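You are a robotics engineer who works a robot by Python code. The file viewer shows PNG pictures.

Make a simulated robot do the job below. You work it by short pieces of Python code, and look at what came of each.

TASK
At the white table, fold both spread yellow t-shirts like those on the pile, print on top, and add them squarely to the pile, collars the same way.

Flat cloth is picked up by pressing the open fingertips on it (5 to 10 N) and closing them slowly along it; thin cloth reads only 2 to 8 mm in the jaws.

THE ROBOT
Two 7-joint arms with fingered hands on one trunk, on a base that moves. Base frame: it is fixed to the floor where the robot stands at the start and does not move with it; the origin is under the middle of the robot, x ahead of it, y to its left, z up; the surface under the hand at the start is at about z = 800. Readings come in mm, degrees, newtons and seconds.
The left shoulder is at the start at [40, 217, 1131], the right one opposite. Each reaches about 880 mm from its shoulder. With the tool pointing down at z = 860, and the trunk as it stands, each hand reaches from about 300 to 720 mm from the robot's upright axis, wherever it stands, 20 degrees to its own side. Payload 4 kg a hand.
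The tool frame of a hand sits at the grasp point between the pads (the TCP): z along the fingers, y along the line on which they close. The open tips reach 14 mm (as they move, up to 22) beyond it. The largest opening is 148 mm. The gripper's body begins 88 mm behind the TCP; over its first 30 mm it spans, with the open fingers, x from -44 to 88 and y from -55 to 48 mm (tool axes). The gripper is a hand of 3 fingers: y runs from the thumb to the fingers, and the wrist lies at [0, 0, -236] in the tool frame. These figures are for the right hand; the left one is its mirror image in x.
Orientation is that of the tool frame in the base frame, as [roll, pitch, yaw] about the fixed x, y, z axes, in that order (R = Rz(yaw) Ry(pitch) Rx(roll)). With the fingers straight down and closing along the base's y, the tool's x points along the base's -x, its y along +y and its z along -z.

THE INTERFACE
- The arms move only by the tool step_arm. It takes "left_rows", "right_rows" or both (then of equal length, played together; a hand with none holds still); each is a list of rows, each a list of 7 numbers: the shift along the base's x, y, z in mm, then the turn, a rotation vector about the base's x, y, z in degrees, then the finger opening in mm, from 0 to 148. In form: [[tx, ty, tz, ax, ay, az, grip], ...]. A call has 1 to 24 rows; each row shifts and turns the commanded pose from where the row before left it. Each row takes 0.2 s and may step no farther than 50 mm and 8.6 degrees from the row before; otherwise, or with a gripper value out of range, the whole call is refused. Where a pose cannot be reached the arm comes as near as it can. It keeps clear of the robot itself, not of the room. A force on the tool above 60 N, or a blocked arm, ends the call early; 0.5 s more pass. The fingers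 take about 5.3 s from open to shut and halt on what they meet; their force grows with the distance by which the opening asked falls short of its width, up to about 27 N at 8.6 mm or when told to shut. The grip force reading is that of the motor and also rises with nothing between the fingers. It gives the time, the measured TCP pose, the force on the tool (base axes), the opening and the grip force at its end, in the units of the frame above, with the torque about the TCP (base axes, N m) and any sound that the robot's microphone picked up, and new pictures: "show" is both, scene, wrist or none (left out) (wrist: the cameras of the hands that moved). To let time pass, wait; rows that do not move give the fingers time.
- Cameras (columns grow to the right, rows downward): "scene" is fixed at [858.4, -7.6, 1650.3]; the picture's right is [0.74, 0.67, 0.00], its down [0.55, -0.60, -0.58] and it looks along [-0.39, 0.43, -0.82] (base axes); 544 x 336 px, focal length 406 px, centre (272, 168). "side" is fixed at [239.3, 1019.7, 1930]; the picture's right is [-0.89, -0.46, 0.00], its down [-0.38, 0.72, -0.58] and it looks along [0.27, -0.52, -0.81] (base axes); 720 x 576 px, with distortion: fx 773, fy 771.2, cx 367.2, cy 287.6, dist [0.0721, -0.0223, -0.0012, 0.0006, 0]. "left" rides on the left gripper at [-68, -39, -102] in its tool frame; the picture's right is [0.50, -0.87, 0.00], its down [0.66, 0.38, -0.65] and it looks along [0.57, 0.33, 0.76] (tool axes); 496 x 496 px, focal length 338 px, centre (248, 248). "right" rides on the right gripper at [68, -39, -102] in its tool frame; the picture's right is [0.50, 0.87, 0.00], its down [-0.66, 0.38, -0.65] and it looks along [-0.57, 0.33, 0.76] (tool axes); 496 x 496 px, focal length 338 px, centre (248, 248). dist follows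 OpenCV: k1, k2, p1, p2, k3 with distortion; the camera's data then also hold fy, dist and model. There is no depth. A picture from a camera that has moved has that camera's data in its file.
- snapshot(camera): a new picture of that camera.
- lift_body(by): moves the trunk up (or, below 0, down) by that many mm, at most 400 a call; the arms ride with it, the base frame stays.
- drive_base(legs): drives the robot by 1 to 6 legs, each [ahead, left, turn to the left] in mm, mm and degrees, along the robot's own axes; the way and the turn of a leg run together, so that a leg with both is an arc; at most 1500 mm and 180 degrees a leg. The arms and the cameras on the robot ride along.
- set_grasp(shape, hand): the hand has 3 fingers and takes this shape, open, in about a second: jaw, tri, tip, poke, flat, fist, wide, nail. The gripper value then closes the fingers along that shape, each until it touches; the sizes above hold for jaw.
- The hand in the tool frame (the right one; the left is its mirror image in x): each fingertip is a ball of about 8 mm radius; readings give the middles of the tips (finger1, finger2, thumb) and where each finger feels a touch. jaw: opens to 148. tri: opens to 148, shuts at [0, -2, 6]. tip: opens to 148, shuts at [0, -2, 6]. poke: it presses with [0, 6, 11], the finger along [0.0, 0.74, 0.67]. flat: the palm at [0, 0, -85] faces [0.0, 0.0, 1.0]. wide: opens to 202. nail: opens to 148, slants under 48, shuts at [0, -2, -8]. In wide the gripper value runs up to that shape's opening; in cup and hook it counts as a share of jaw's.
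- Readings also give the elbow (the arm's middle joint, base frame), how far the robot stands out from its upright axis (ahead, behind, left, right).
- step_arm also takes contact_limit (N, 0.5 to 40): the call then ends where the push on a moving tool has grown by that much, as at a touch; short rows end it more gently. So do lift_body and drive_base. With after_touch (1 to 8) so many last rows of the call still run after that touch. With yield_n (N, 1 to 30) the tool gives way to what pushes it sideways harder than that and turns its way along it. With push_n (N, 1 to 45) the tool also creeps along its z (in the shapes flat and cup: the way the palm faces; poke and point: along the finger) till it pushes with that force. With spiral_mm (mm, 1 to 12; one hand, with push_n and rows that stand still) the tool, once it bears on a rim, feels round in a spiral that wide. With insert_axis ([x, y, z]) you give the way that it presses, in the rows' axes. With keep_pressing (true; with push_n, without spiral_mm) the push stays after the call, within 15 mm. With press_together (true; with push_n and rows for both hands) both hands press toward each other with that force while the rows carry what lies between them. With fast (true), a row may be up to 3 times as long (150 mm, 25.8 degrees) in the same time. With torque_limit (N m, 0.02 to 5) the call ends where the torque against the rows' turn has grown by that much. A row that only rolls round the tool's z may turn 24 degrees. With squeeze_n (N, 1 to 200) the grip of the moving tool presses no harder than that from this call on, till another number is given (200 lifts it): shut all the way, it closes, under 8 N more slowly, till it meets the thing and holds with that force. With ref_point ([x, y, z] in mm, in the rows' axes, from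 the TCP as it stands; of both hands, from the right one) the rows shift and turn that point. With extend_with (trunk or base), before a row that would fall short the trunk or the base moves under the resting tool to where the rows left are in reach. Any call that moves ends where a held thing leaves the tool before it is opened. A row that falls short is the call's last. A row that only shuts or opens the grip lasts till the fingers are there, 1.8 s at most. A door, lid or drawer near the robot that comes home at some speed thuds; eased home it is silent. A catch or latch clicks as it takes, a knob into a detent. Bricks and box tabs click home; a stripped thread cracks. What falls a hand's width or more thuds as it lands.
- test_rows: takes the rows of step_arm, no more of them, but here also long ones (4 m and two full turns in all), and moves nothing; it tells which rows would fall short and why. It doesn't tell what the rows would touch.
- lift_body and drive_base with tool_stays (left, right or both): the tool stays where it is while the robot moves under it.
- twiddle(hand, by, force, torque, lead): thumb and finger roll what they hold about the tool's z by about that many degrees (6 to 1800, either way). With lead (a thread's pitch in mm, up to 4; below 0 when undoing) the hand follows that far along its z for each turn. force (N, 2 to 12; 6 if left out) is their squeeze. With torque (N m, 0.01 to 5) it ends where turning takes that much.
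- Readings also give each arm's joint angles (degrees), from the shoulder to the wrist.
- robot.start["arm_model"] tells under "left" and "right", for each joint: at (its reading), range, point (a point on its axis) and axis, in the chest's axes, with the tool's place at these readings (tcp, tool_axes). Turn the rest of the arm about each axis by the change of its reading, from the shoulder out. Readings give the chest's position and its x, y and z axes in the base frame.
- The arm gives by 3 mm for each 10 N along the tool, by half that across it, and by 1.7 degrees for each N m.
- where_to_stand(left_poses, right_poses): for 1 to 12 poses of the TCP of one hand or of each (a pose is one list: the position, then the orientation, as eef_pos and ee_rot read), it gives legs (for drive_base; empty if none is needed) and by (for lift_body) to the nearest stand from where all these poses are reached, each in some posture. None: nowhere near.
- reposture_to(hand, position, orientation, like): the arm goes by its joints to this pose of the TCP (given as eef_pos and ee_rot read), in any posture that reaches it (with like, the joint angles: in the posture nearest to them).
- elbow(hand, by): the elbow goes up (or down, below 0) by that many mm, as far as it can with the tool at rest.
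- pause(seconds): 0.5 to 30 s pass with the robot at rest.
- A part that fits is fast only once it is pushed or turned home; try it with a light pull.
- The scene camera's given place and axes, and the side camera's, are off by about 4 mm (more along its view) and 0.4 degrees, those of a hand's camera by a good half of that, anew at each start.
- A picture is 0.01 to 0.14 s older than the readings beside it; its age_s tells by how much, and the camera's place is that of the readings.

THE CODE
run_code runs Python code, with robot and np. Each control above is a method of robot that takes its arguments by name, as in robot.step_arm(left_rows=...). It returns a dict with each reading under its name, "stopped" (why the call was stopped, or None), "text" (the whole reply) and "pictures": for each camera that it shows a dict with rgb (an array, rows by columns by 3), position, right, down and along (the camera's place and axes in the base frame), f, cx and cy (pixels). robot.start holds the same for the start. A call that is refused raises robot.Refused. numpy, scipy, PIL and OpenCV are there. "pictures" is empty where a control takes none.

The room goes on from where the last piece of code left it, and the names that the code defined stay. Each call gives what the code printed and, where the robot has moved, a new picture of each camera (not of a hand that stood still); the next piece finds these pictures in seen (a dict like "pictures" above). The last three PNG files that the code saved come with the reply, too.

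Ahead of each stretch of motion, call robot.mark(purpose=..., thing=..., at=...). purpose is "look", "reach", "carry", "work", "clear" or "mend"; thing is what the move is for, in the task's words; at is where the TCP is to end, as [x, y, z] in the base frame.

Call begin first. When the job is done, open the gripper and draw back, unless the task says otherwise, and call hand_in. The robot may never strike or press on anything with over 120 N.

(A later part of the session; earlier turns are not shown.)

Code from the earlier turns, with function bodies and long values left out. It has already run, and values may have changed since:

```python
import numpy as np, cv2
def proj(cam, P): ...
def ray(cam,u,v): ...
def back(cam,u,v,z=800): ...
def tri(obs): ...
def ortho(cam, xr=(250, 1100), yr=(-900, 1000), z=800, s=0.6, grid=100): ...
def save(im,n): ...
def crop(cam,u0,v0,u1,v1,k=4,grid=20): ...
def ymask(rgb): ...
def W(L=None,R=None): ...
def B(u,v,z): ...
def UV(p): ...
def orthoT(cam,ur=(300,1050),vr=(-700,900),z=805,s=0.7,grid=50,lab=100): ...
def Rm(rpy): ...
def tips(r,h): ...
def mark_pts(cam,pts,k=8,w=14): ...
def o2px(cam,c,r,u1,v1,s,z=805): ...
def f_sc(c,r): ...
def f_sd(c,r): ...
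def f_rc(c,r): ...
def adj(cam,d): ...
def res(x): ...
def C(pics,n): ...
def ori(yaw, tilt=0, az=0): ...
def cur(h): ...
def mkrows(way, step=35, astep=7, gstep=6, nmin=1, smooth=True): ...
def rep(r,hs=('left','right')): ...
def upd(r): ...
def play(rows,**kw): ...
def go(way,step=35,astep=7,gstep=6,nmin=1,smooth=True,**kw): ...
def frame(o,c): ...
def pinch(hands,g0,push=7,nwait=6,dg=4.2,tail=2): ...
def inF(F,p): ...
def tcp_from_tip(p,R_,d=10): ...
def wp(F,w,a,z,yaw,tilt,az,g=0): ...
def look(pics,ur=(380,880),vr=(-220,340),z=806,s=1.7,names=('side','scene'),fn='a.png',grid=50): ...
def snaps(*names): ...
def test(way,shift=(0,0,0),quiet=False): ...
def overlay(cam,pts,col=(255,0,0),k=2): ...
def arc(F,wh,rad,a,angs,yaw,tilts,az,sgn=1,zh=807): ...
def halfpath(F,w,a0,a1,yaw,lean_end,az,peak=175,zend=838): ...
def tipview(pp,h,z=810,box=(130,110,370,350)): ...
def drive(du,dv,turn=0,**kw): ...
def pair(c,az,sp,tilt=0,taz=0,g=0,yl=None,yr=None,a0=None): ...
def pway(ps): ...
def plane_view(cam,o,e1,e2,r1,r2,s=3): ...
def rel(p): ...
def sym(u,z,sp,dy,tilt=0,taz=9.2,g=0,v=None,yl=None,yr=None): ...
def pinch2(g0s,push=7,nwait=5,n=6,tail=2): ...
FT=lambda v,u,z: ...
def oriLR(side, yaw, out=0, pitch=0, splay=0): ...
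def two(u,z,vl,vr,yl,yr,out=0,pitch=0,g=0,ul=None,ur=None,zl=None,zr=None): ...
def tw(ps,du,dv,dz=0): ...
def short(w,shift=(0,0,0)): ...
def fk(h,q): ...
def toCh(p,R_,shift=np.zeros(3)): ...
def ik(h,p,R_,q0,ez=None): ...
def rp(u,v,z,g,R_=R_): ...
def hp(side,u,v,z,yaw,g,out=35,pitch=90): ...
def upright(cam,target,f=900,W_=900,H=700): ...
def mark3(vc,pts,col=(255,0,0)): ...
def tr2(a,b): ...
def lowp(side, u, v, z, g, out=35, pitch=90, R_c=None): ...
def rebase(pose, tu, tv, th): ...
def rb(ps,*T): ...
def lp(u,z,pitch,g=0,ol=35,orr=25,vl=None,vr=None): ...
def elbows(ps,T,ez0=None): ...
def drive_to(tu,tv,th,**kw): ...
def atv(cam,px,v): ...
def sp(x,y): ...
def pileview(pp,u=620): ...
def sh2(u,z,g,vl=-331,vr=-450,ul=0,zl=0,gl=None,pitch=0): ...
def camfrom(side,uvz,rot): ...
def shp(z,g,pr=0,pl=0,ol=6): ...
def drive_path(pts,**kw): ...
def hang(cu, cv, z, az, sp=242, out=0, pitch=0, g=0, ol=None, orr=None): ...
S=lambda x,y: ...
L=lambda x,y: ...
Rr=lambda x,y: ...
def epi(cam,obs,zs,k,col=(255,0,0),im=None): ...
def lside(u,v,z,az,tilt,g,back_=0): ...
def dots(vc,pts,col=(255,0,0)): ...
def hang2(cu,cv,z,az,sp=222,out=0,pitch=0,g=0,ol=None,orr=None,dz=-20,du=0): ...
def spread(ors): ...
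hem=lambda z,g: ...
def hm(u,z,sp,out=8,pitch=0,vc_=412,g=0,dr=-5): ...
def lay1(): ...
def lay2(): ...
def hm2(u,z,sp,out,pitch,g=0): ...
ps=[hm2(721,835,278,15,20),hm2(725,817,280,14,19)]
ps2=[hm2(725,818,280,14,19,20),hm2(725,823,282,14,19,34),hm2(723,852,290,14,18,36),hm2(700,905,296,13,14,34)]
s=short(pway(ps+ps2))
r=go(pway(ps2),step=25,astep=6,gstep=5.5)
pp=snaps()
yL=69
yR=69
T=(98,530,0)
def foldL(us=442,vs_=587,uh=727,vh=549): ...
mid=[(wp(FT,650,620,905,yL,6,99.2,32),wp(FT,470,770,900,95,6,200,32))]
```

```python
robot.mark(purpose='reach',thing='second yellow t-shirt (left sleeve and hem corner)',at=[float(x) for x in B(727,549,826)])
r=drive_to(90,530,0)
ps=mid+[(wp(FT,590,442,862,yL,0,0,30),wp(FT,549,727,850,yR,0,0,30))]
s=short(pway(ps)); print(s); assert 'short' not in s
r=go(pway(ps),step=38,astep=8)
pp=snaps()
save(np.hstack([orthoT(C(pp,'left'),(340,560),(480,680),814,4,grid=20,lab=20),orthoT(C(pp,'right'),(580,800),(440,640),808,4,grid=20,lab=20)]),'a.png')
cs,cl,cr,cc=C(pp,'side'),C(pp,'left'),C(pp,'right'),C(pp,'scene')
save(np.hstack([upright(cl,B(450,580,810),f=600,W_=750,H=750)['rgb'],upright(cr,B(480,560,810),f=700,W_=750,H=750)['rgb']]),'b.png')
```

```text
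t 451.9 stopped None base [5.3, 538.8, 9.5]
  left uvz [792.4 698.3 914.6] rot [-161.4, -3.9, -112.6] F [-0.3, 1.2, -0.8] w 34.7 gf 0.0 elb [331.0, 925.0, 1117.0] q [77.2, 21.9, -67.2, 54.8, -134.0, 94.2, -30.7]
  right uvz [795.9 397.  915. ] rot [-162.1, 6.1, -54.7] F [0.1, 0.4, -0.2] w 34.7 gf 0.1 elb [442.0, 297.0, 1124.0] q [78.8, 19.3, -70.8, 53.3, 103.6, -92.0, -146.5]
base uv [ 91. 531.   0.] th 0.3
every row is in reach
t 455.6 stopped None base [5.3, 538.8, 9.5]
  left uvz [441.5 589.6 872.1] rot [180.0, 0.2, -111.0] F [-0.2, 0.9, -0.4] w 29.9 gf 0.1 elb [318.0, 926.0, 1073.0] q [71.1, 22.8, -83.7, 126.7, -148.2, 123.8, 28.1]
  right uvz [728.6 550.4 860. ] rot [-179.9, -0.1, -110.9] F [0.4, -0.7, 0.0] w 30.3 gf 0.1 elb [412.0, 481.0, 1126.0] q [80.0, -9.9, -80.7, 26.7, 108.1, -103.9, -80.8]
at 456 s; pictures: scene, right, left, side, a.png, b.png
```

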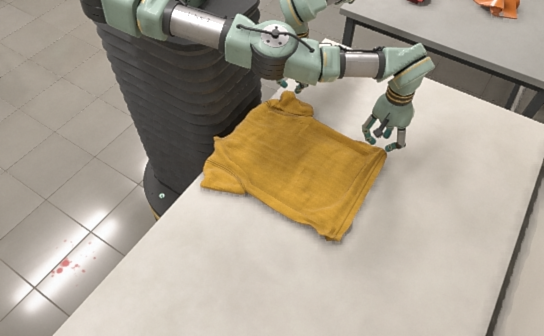

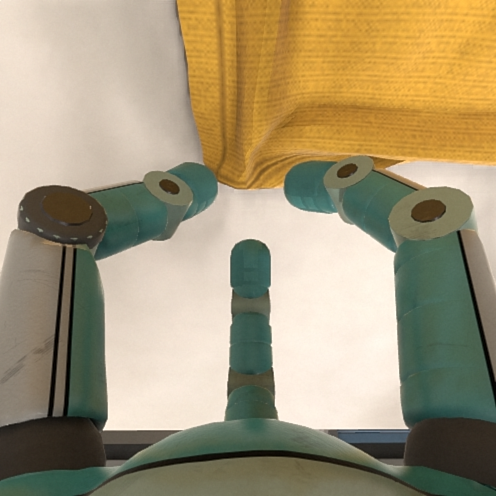

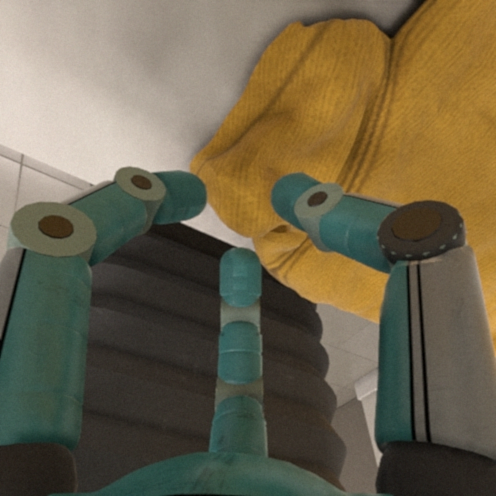

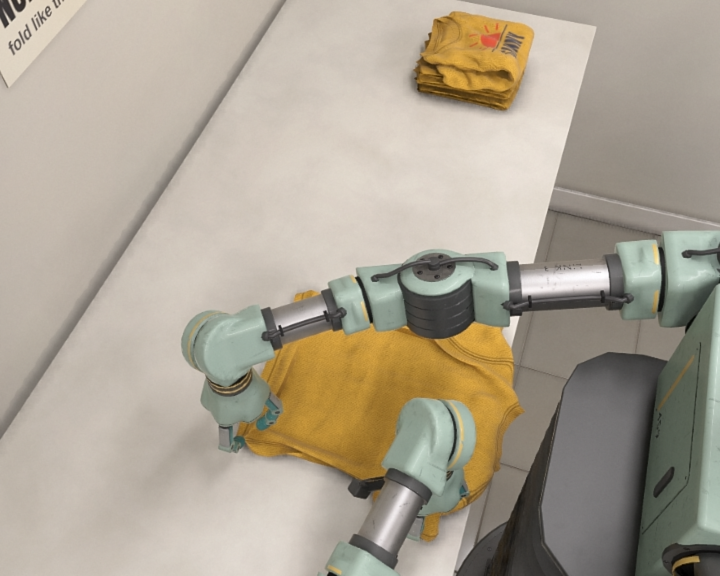

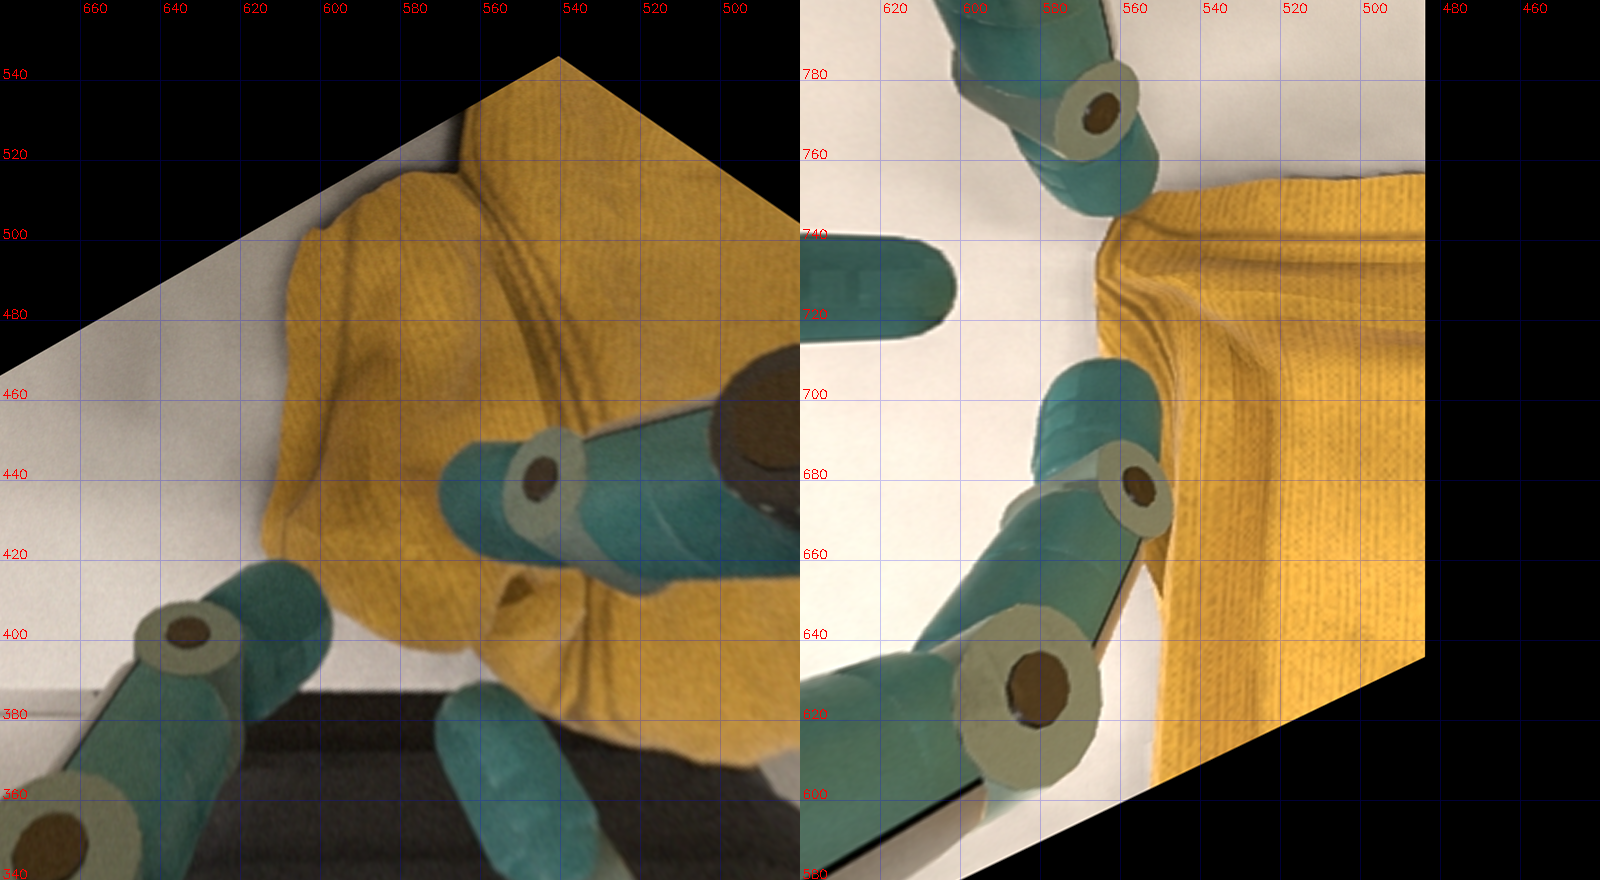

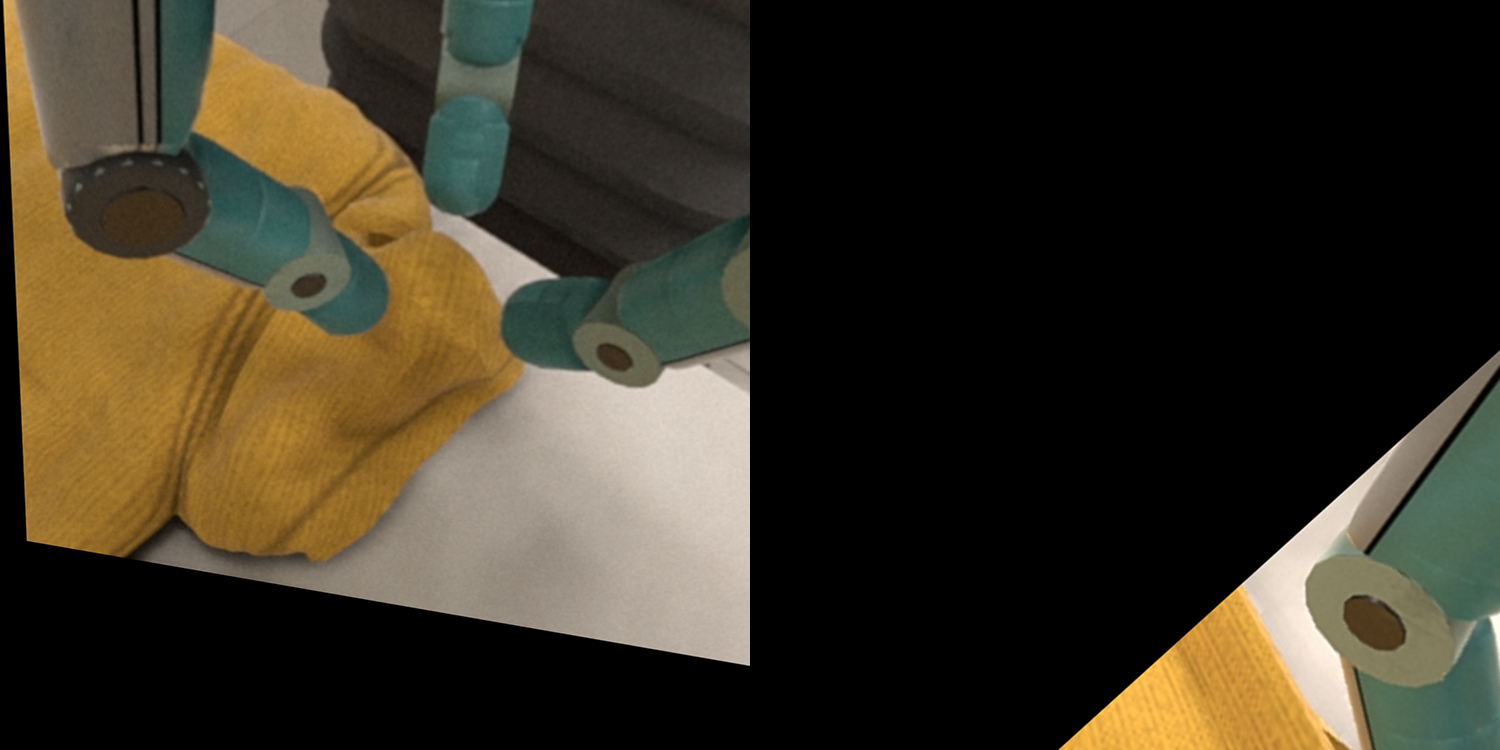

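```python
r=go(pway([(wp(FT,592,437,822,yL,0,0,32),wp(FT,548,726,817,yR,0,0,32))]),step=16)
r=pinch2({'left':32,'right':32},push=6,nwait=5,n=7)
pp=snaps('left','right')
save(np.hstack([tipview(pp,'left',810,box=(100,60,400,340)),tipview(pp,'right',808,box=(100,60,400,340))]),'a.png')
```

```text
t 456.9 stopped None base [5.3, 538.8, 9.5]
  left uvz [437.2 593.  831.7] rot [180.0, 0.1, -111.0] F [-0.1, 0.8, 0.8] w 31.3 gf 0.0 elb [309.0, 931.0, 1057.0] q [68.6, 23.9, -89.1, 125.5, -150.0, 116.9, 31.0]
  right uvz [726.3 548.4 826.2] rot [180.0, -0.2, -110.8] F [0.5, 0.1, 0.6] w 30.4 gf 0.1 elb [405.0, 490.0, 1109.0] q [77.2, -11.5, -81.3, 22.3, 105.1, -99.2, -85.4]
t 462.3 stopped None base [5.3, 538.8, 9.5]
  left uvz [437.6 591.9 814.8] rot [-179.7, -0.4, -111.0] F [2.1, 0.8, 6.0] w 14.5 gf 27.0 elb [303.0, 932.0, 1045.0] q [66.6, 24.2, -90.0, 124.0, -151.4, 114.6, 30.6]
  right uvz [726.2 548.4 813.4] rot [-179.8, -0.1, -110.8] F [0.8, 0.1, 6.9] w 15.6 gf 26.7 elb [392.0, 513.0, 1108.0] q [76.6, -15.6, -80.8, 12.4, 103.4, -95.8, -92.5]
at 462 s; pictures: scene, right, left, side, a.png
```

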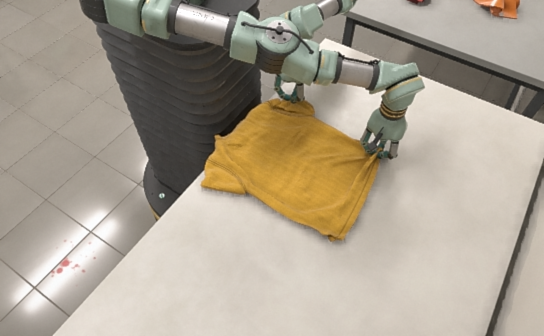

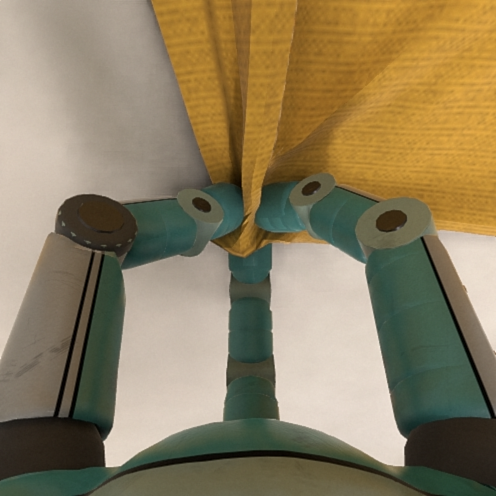

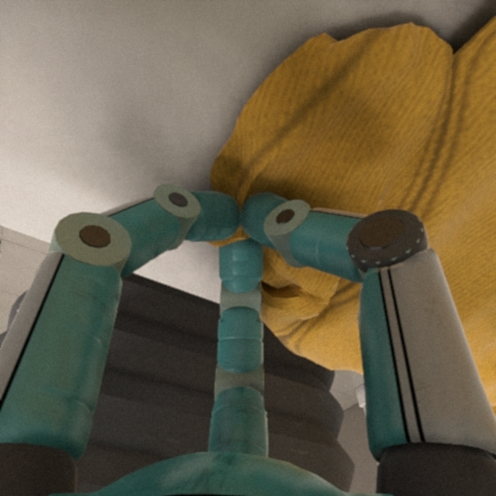

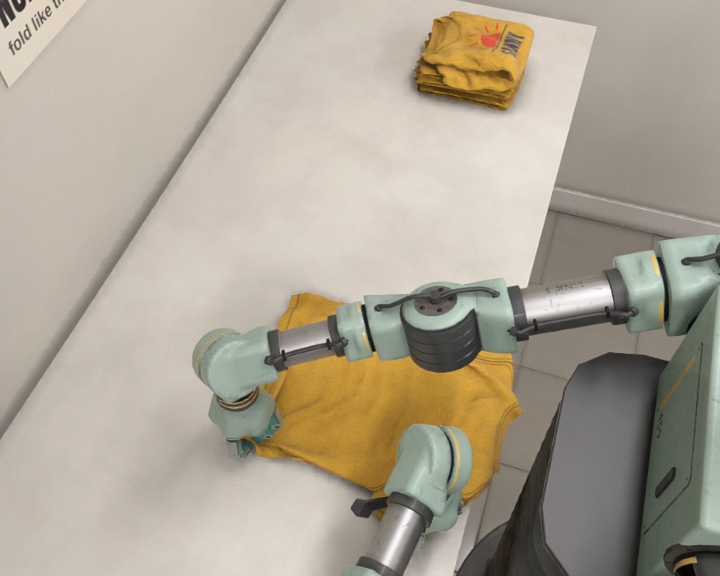

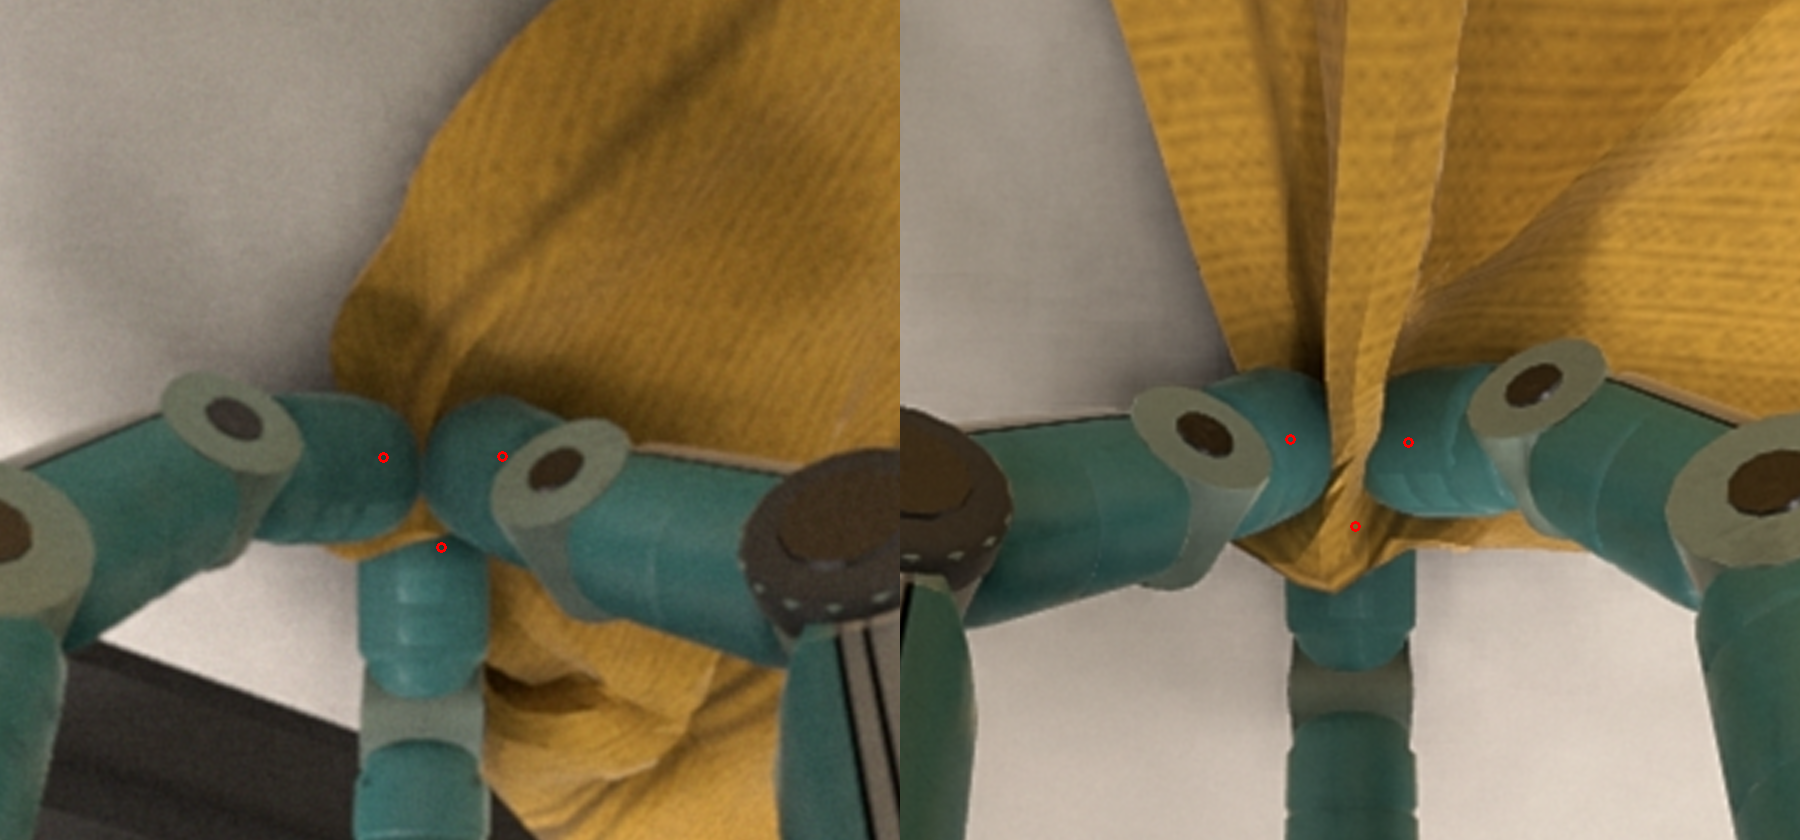

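```python
fold=[(wp(FT,585,437,842,yL,0,0),wp(FT,544,729,828,yR,8,279.2)),(wp(FT,535,437,884,yL,0,0),wp(FT,518,731,848,yR,22,279.2)),
      (wp(FT,470,437,882,yL,0,0),wp(FT,492,732,847,yR,36,279.2)),(wp(FT,416,437,850,yL,0,0),wp(FT,470,732,833,yR,48,279.2))]
s=short(pway(fold)); print(s); assert 'short' not in s
robot.mark(purpose='work',thing='second yellow t-shirt (left side fold)',at=[float(x) for x in fold[-1][1][0]])
r=go(pway(fold),step=20,astep=5)
pp=snaps()
look(pp,ur=(300,800),vr=(190,650),z=808,s=1.7)
save(np.hstack([cv2.resize(pp[h]['rgb'],None,fx=1.6,fy=1.6,interpolation=cv2.INTER_CUBIC) for h in ('left','right')]),'b.png')
```

```text
every row is in reach
t 466.2 stopped None base [5.3, 538.8, 9.5]
  left uvz [436.3 416.4 857.4] rot [179.8, 0.3, -111.0] F [-0.1, 1.0, 0.5] w 14.3 gf 26.6 elb [362.0, 759.0, 1081.0] q [73.6, -4.5, -89.9, 102.3, -145.0, 116.8, 36.5]
  right uvz [729.5 461.1 837.4] rot [150.4, 39.9, -122.3] F [-1.3, 0.6, 1.2] w 15.6 gf 26.8 elb [410.0, 298.0, 1025.0] q [60.4, 17.5, -49.2, 44.0, 123.2, -91.4, -112.0]
at 466 s; pictures: scene, right, left, side, a.png, b.png
```

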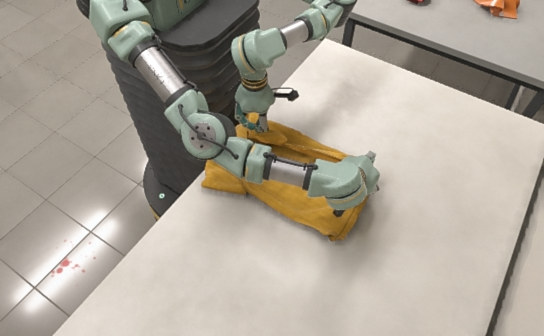

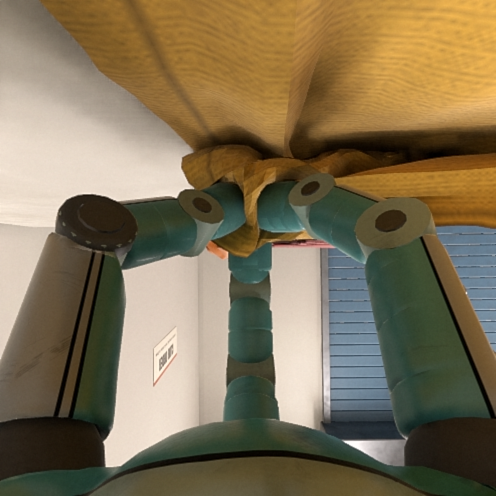

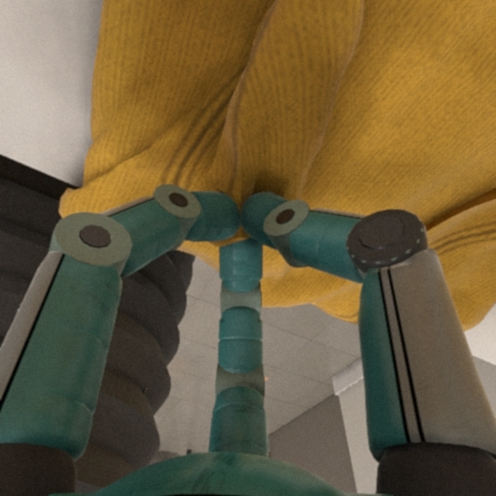

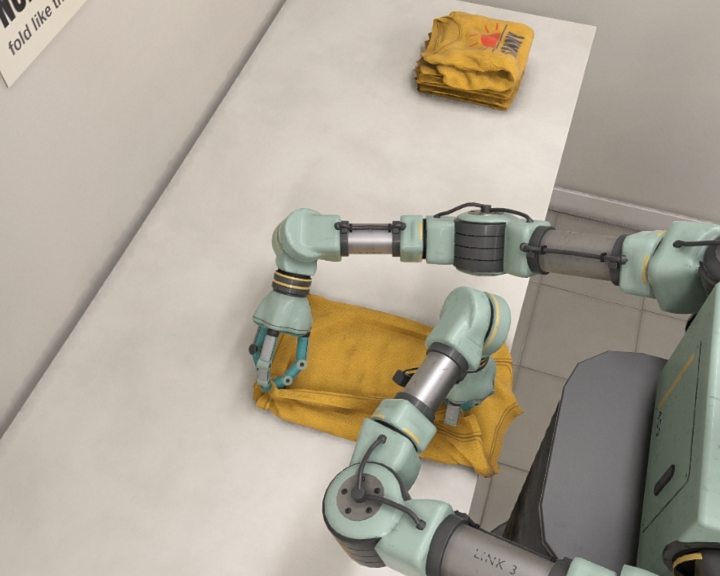

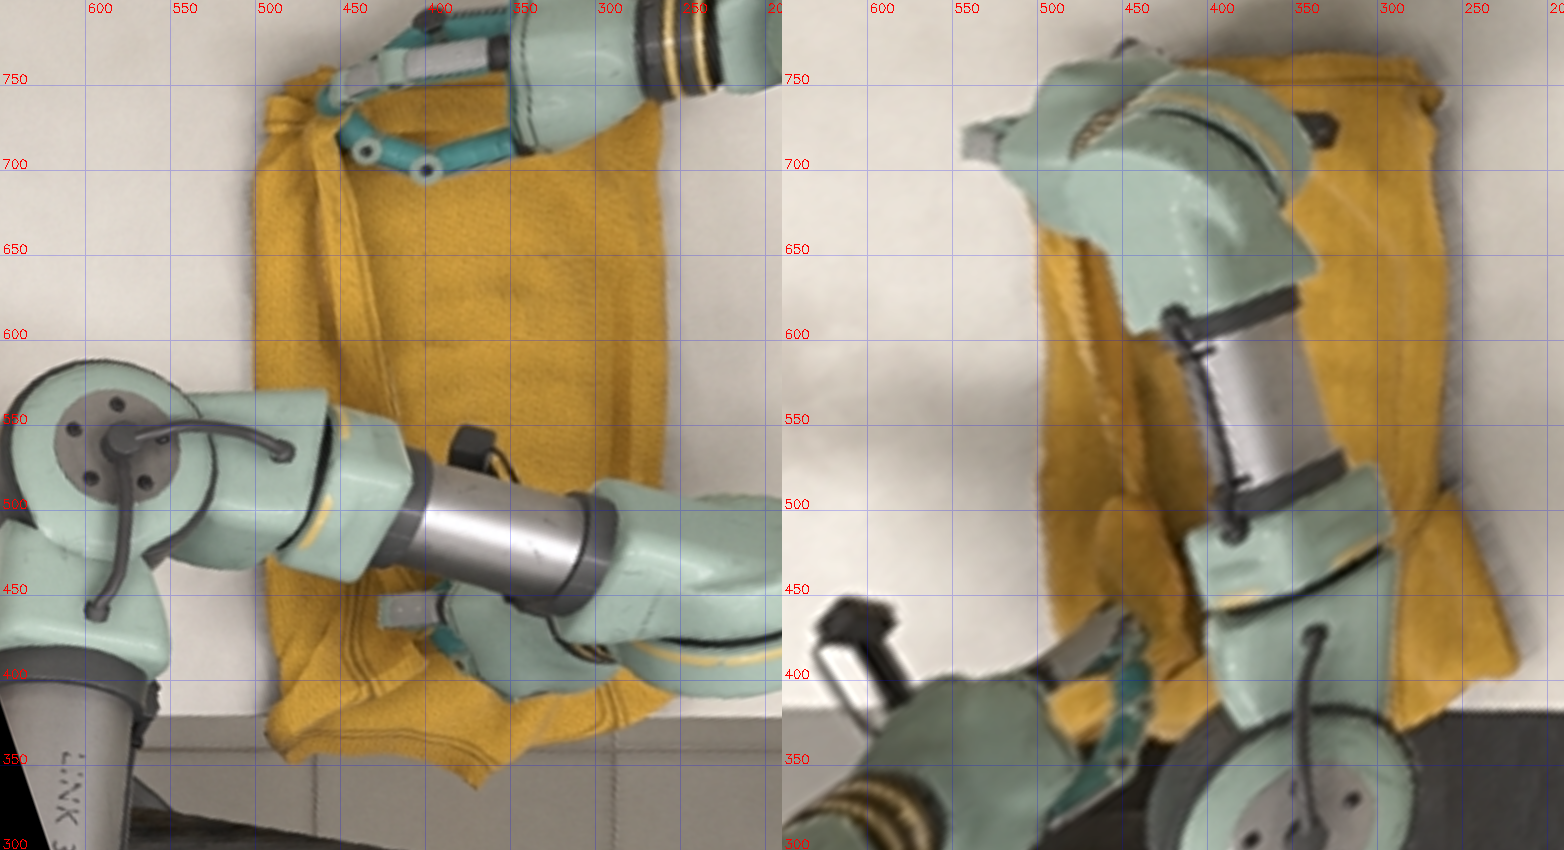

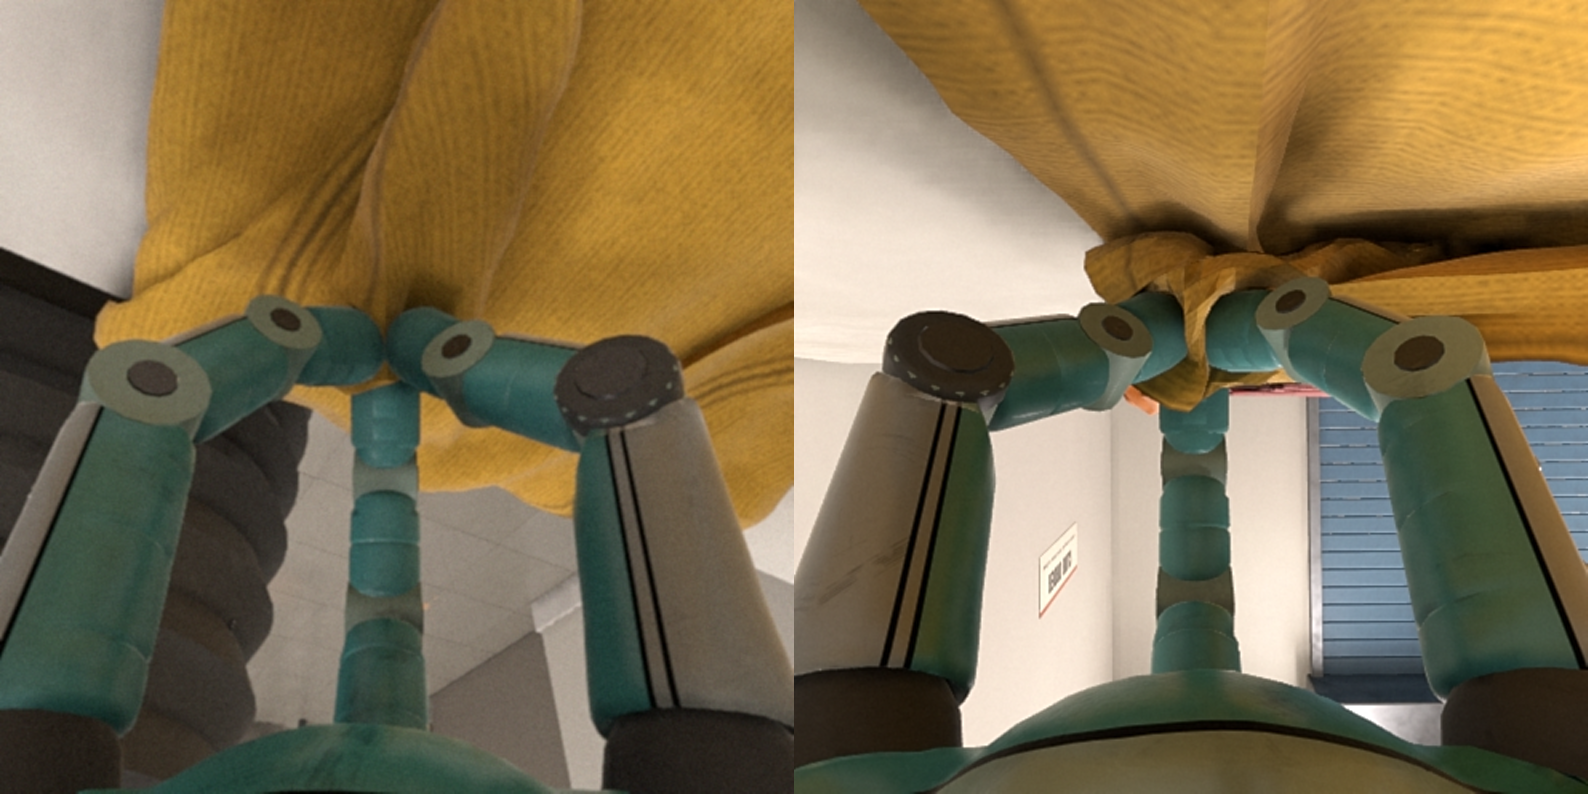

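```python
w=[(wp(FT,426,437,824,yL,0,0,0),wp(FT,471,731,819,yR,36,279.2,0)),(wp(FT,426,437,825,yL,0,0,30),wp(FT,470,731,822,yR,32,279.2,30))]
r=go(pway(w),step=12,astep=6,gstep=5.5,smooth=False)
robot.mark(purpose='clear',thing='second yellow t-shirt (left side fold)',at=[float(x) for x in B(720,420,900)])
w=[(wp(FT,424,438,862,yL,0,0,30),wp(FT,455,730,850,yR,24,279.2,30)),(wp(FT,470,480,905,yL+20,3,99.2,30),wp(FT,400,700,890,yR+20,12,279.2,30))]
s=short(pway(w)); print(s); assert 'short' not in s
r=go(pway(w),step=30,astep=7)
pp=snaps()
look(pp,ur=(300,800),vr=(190,650),z=808,s=1.7)
look(pp,ur=(300,800),vr=(190,650),z=812,s=1.7,names=('left','right'),fn='b.png')
```

```text
t 468.2 stopped None base [5.3, 538.8, 9.5]
  left uvz [437.1 426.1 835.2] rot [179.8, 0.3, -111.0] F [0.1, 0.5, 0.3] w 28.6 gf 0.0 elb [360.0, 769.0, 1071.0] q [72.5, -2.9, -92.5, 102.7, -144.8, 113.3, 37.9]
  right uvz [730.9 463.9 830.7] rot [162.3, 27.5, -115.4] F [-0.6, 0.4, 0.5] w 29.9 gf 0.1 elb [422.0, 309.0, 1049.0] q [65.8, 16.7, -60.6, 49.2, 114.8, -90.9, -99.9]
every row is in reach
t 469.9 stopped None base [5.3, 538.8, 9.5]
  left uvz [479.9 470.8 915. ] rot [-179.4, -3.2, -91.0] F [-0.1, 0.6, -0.1] w 28.4 gf 0.0 elb [363.0, 829.0, 1110.0] q [78.0, 6.4, -81.9, 108.0, -140.8, 119.4, 48.8]
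  right uvz [699.6 397.8 900.3] rot [178.0, 11.8, -90.9] F [0.7, 1.1, 0.3] w 29.9 gf 0.0 elb [432.0, 260.0, 1102.0] q [74.8, 25.0, -68.8, 70.2, 116.2, -110.1, -92.2]
at 470 s; pictures: scene, right, left, side, a.png, b.png
```

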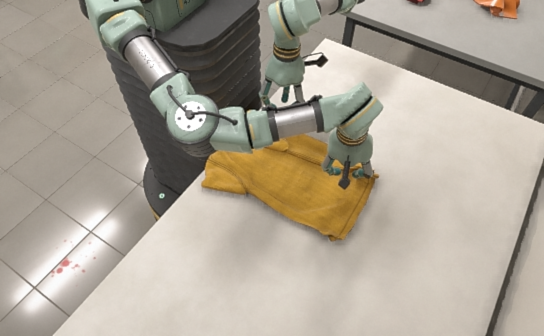

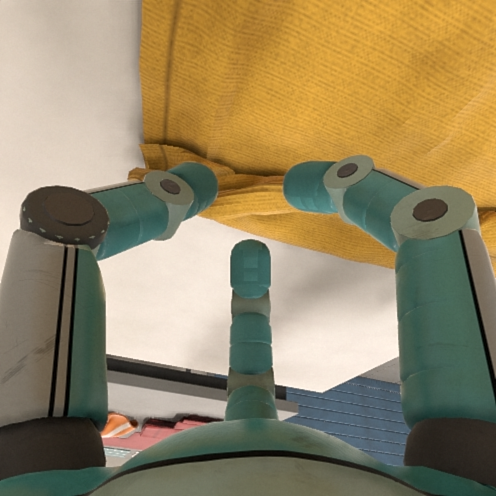

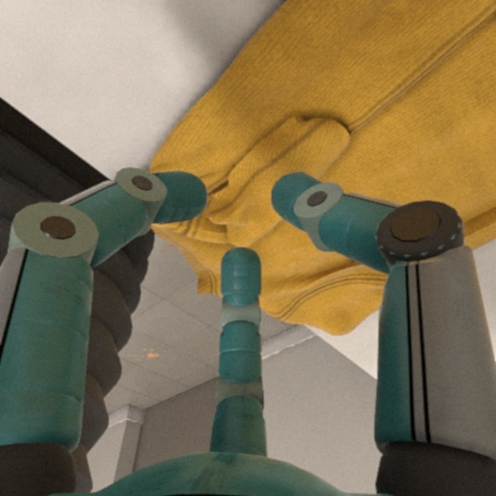

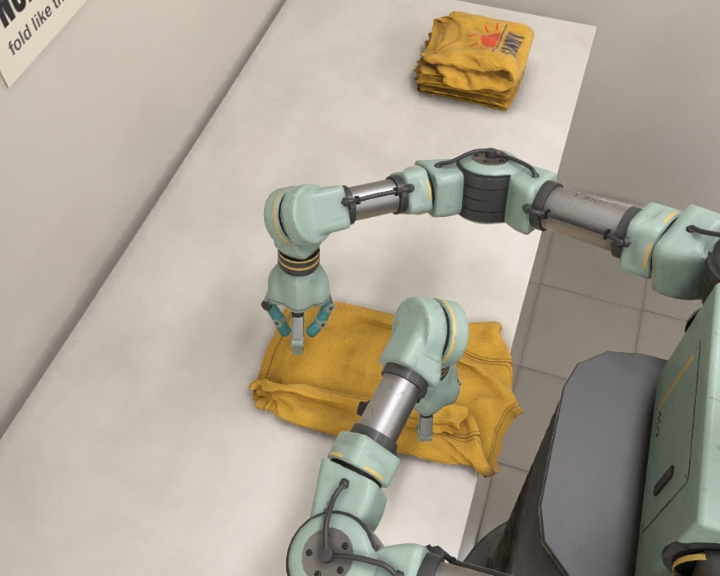

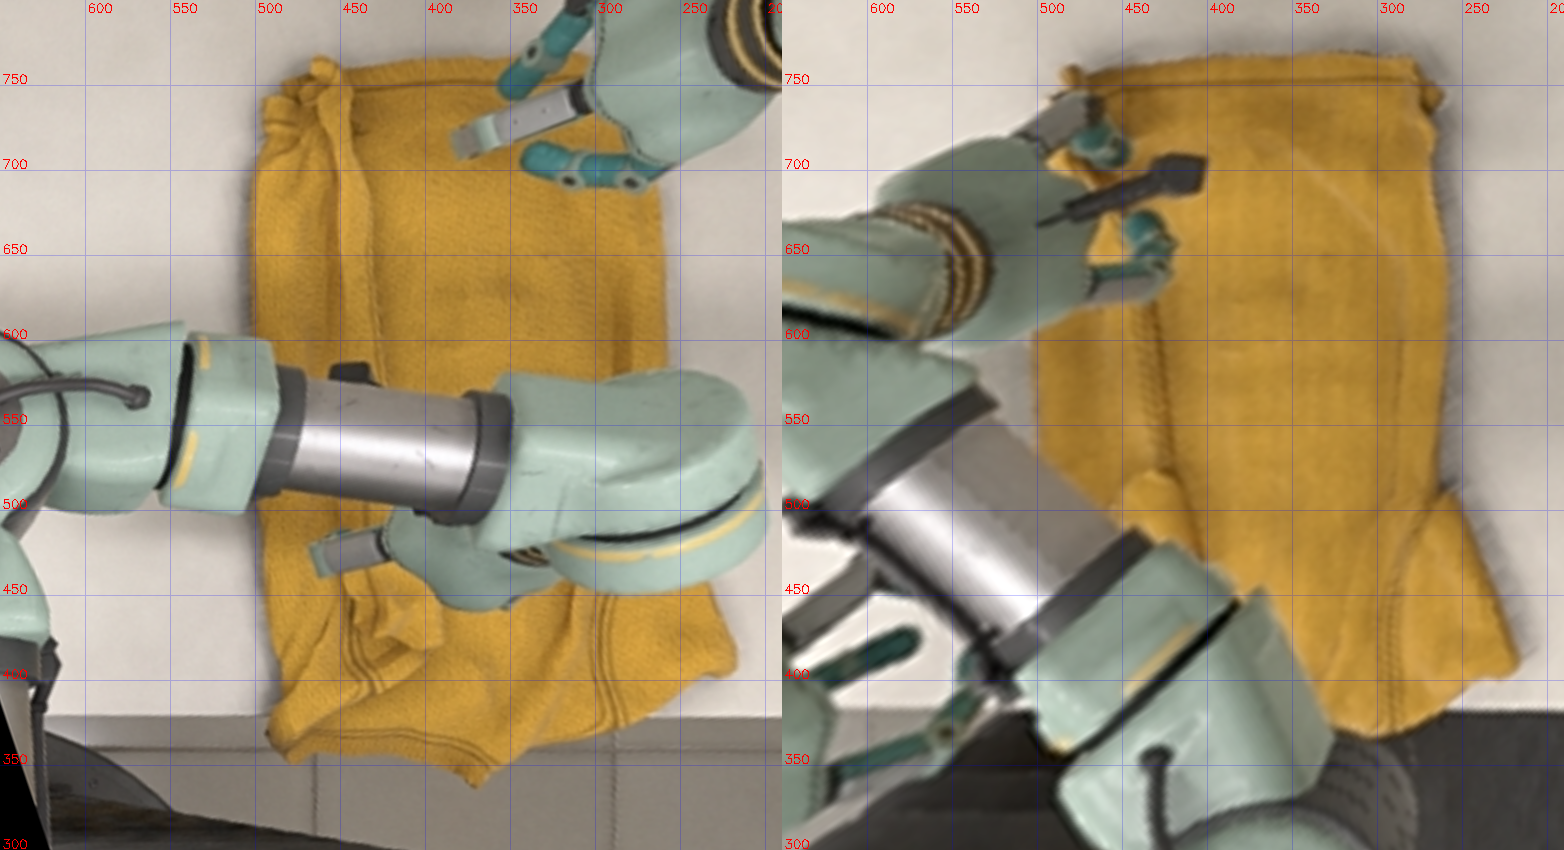

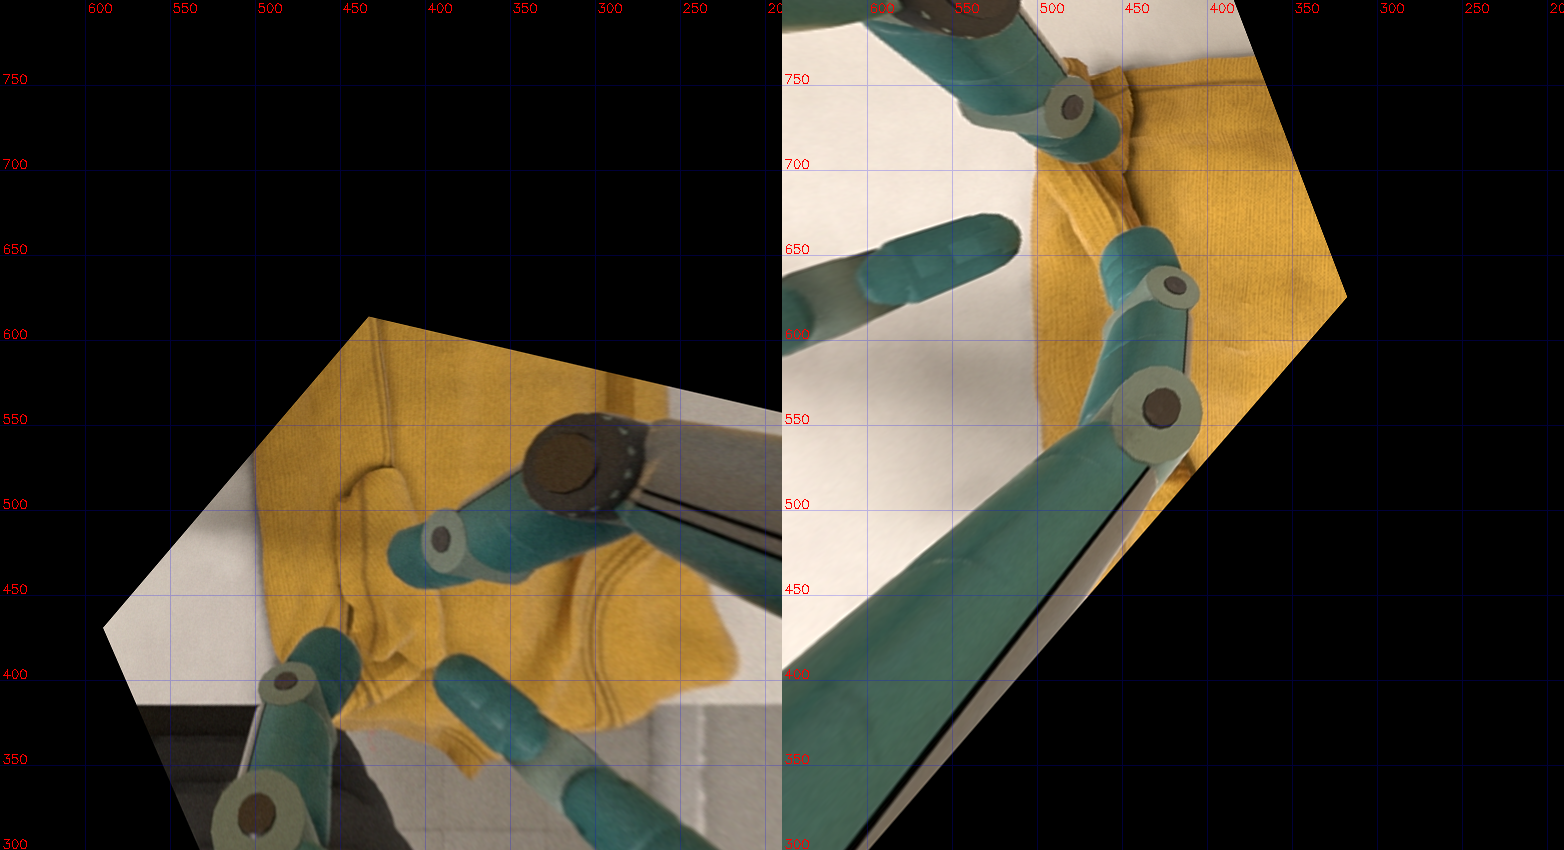

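```python
yL=yR=129
def foldR(uh=730,vh=282,us=426,vs_=240):
    return [(wp(FT,vh,uh,850,yL,0,0,29),wp(FT,vs_,us,862,yR,0,0,32)),(wp(FT,vh,uh,803,yL,0,0,29),wp(FT,vs_,us,806,yR,0,0,32)),
            (wp(FT,vh+3,uh+3,826,yL,8,99.2),wp(FT,vs_+7,us,842,yR,0,0)),(wp(FT,305,uh+5,843,yL,22,99.2),wp(FT,290,us+2,882,yR,0,0)),
            (wp(FT,325,uh+6,842,yL,36,99.2),wp(FT,340,us+4,880,yR,0,0)),(wp(FT,343,uh+6,831,yL,48,99.2),wp(FT,384,us+5,850,yR,0,0)),(wp(FT,349,uh+5,819,yL,36,99.2),wp(FT,396,us+5,830,yR,0,0))]
mid=[(wp(FT,350,600,900,110,8,99.2,29),wp(FT,120,560,895,110,8,279.2,31))]
T=(88,285,0)
s=short(pway(rb(mid+foldR(),*T))); print(s); assert 'short' not in s
robot.mark(purpose='reach',thing='second yellow t-shirt (right sleeve and hem corner)',at=[float(x) for x in B(730,282,826)])
r=drive_to(*T)
ps=mid+foldR()[:1]
s=short(pway(ps)); print(s); assert 'short' not in s
r=go(pway(ps),step=38,astep=8)
pp=snaps()
save(np.hstack([orthoT(C(pp,'left'),(580,800),(190,390),808,4,grid=20,lab=20),orthoT(C(pp,'right'),(330,550),(160,360),812,4,grid=20,lab=20)]),'a.png')
look(pp,ur=(300,800),vr=(190,650),z=808,s=1.7,fn='b.png')
```

```text
left hand would fall short: row 3 (row 3: the arm is stretched; short by 23.0 mm and 0.0 degrees
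Traceback (most recent call last):
  File "code198", line 8, in <module>
    s=short(pway(rb(mid+foldR(),*T))); print(s); assert 'short' not in s
                                                        ^^^^^^^^^^^^^^^^
AssertionError
at 470 s; pictures: scene, side
```

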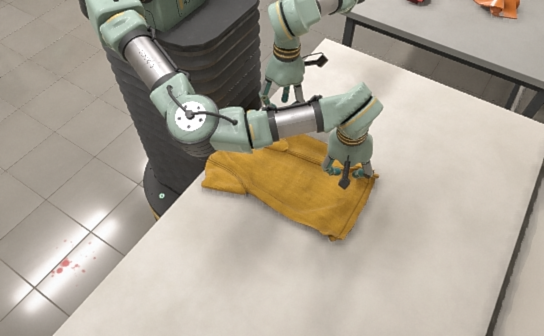

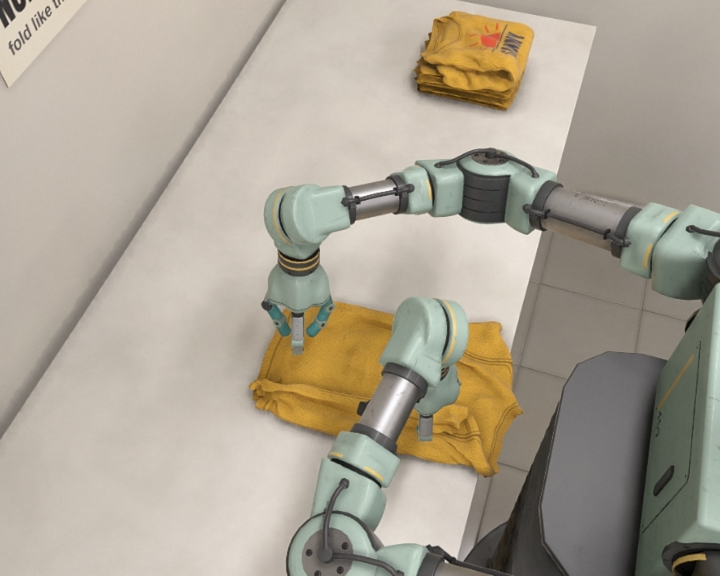

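```python
def foldR(uh=730,vh=282,us=426,vs_=240,ln=5):
    return [(wp(FT,vh,uh,850,yL,ln,150,29),wp(FT,vs_,us,862,yR,0,0,32)),(wp(FT,vh,uh,801,yL,ln,150,29),wp(FT,vs_,us,804,yR,0,0,32)),
            (wp(FT,vh+3,uh+3,826,yL,10,120),wp(FT,vs_+7,us,842,yR,0,0)),(wp(FT,305,uh+5,843,yL,22,105),wp(FT,290,us+2,882,yR,0,0)),
            (wp(FT,325,uh+6,842,yL,36,99.2),wp(FT,340,us+4,880,yR,0,0)),(wp(FT,343,uh+6,831,yL,48,99.2),wp(FT,384,us+5,850,yR,0,0)),(wp(FT,349,uh+5,819,yL,36,99.2),wp(FT,396,us+5,830,yR,0,0))]
for T in ((88,262,0),(92,270,0),(96,255,0),(85,275,0)):
    for ln in (0,5): print(T,ln,short(pway(rb(mid+foldR(ln=ln),*T))))
```

```text
(88, 262, 0) 0 every row is in reach
(88, 262, 0) 5 every row is in reach
(92, 270, 0) 0 every row is in reach
(92, 270, 0) 5 every row is in reach
(96, 255, 0) 0 every row is in reach
(96, 255, 0) 5 every row is in reach
(85, 275, 0) 0 left hand would fall short: row 3 (row 3: the arm is stretched; short by 19.0 mm and 0.0 degrees
(85, 275, 0) 5 every row is in reach
at 470 s; pictures: scene, side
```

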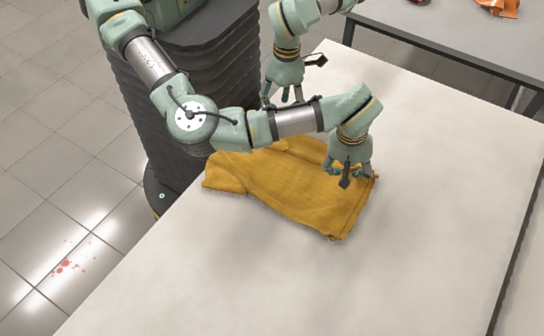

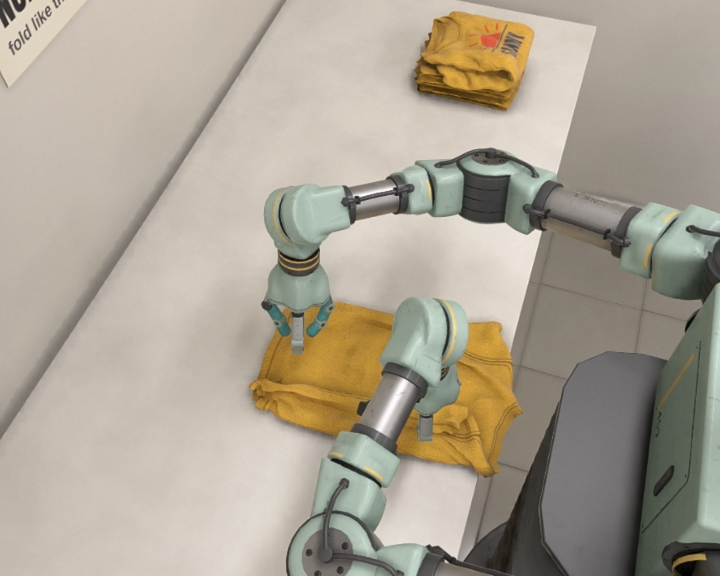

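```python
robot.mark(purpose='reach',thing='second yellow t-shirt (right sleeve and hem corner)',at=[float(x) for x in B(730,282,826)])
r=drive_to(92,262,0)
mid=[(wp(FT,330,600,900,110,8,99.2,29),wp(FT,100,560,895,110,8,279.2,31))]
ps=mid+foldR(ln=3)[:1]
s=short(pway(mid+foldR(ln=3))); print(s); assert 'short' not in s
r=go(pway(ps),step=38,astep=8)
pp=snaps()
save(np.hstack([orthoT(C(pp,'left'),(580,800),(190,390),808,4,grid=20,lab=20),orthoT(C(pp,'right'),(330,550),(160,360),812,4,grid=20,lab=20)]),'a.png')
look(pp,ur=(300,800),vr=(190,650),z=808,s=1.7,fn='b.png')
```

```text
t 472.4 stopped None base [52.0, 272.0, 9.1]
  left uvz [480.1 194.4 914.7] rot [-179.4, -3.1, -91.5] F [0.1, 0.8, 0.0] w 28.4 gf 0.1 elb [409.0, 558.0, 1110.0] q [78.0, 6.3, -82.0, 107.9, -140.8, 119.3, 48.7]
  right uvz [699.3 120.  900.1] rot [177.9, 11.9, -91.4] F [-0.5, 0.8, 0.2] w 29.9 gf 0.2 elb [474.0, -11.0, 1102.0] q [74.8, 24.9, -68.8, 70.1, 116.2, -110.1, -92.2]
base uv [ 95. 260.   0.] th -0.1
every row is in reach
Traceback (most recent call last):
  File "code200", line 6, in <module>
    r=go(pway(ps),step=38,astep=8)
  File "code12", line 40, in go
    r=play(mkrows(way,step,astep,gstep,nmin,smooth),**kw); rep(r,way.keys()); return r
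  File "code12", line 35, in play
    r=upd(robot.step_arm(**part,**kw))
          ~~~~~~~~~~~~~~^^^^^^^^^^^^^
Refused: row 1 steps farther than a row can; nothing moved
at 472 s; pictures: scene, right, left, side
```

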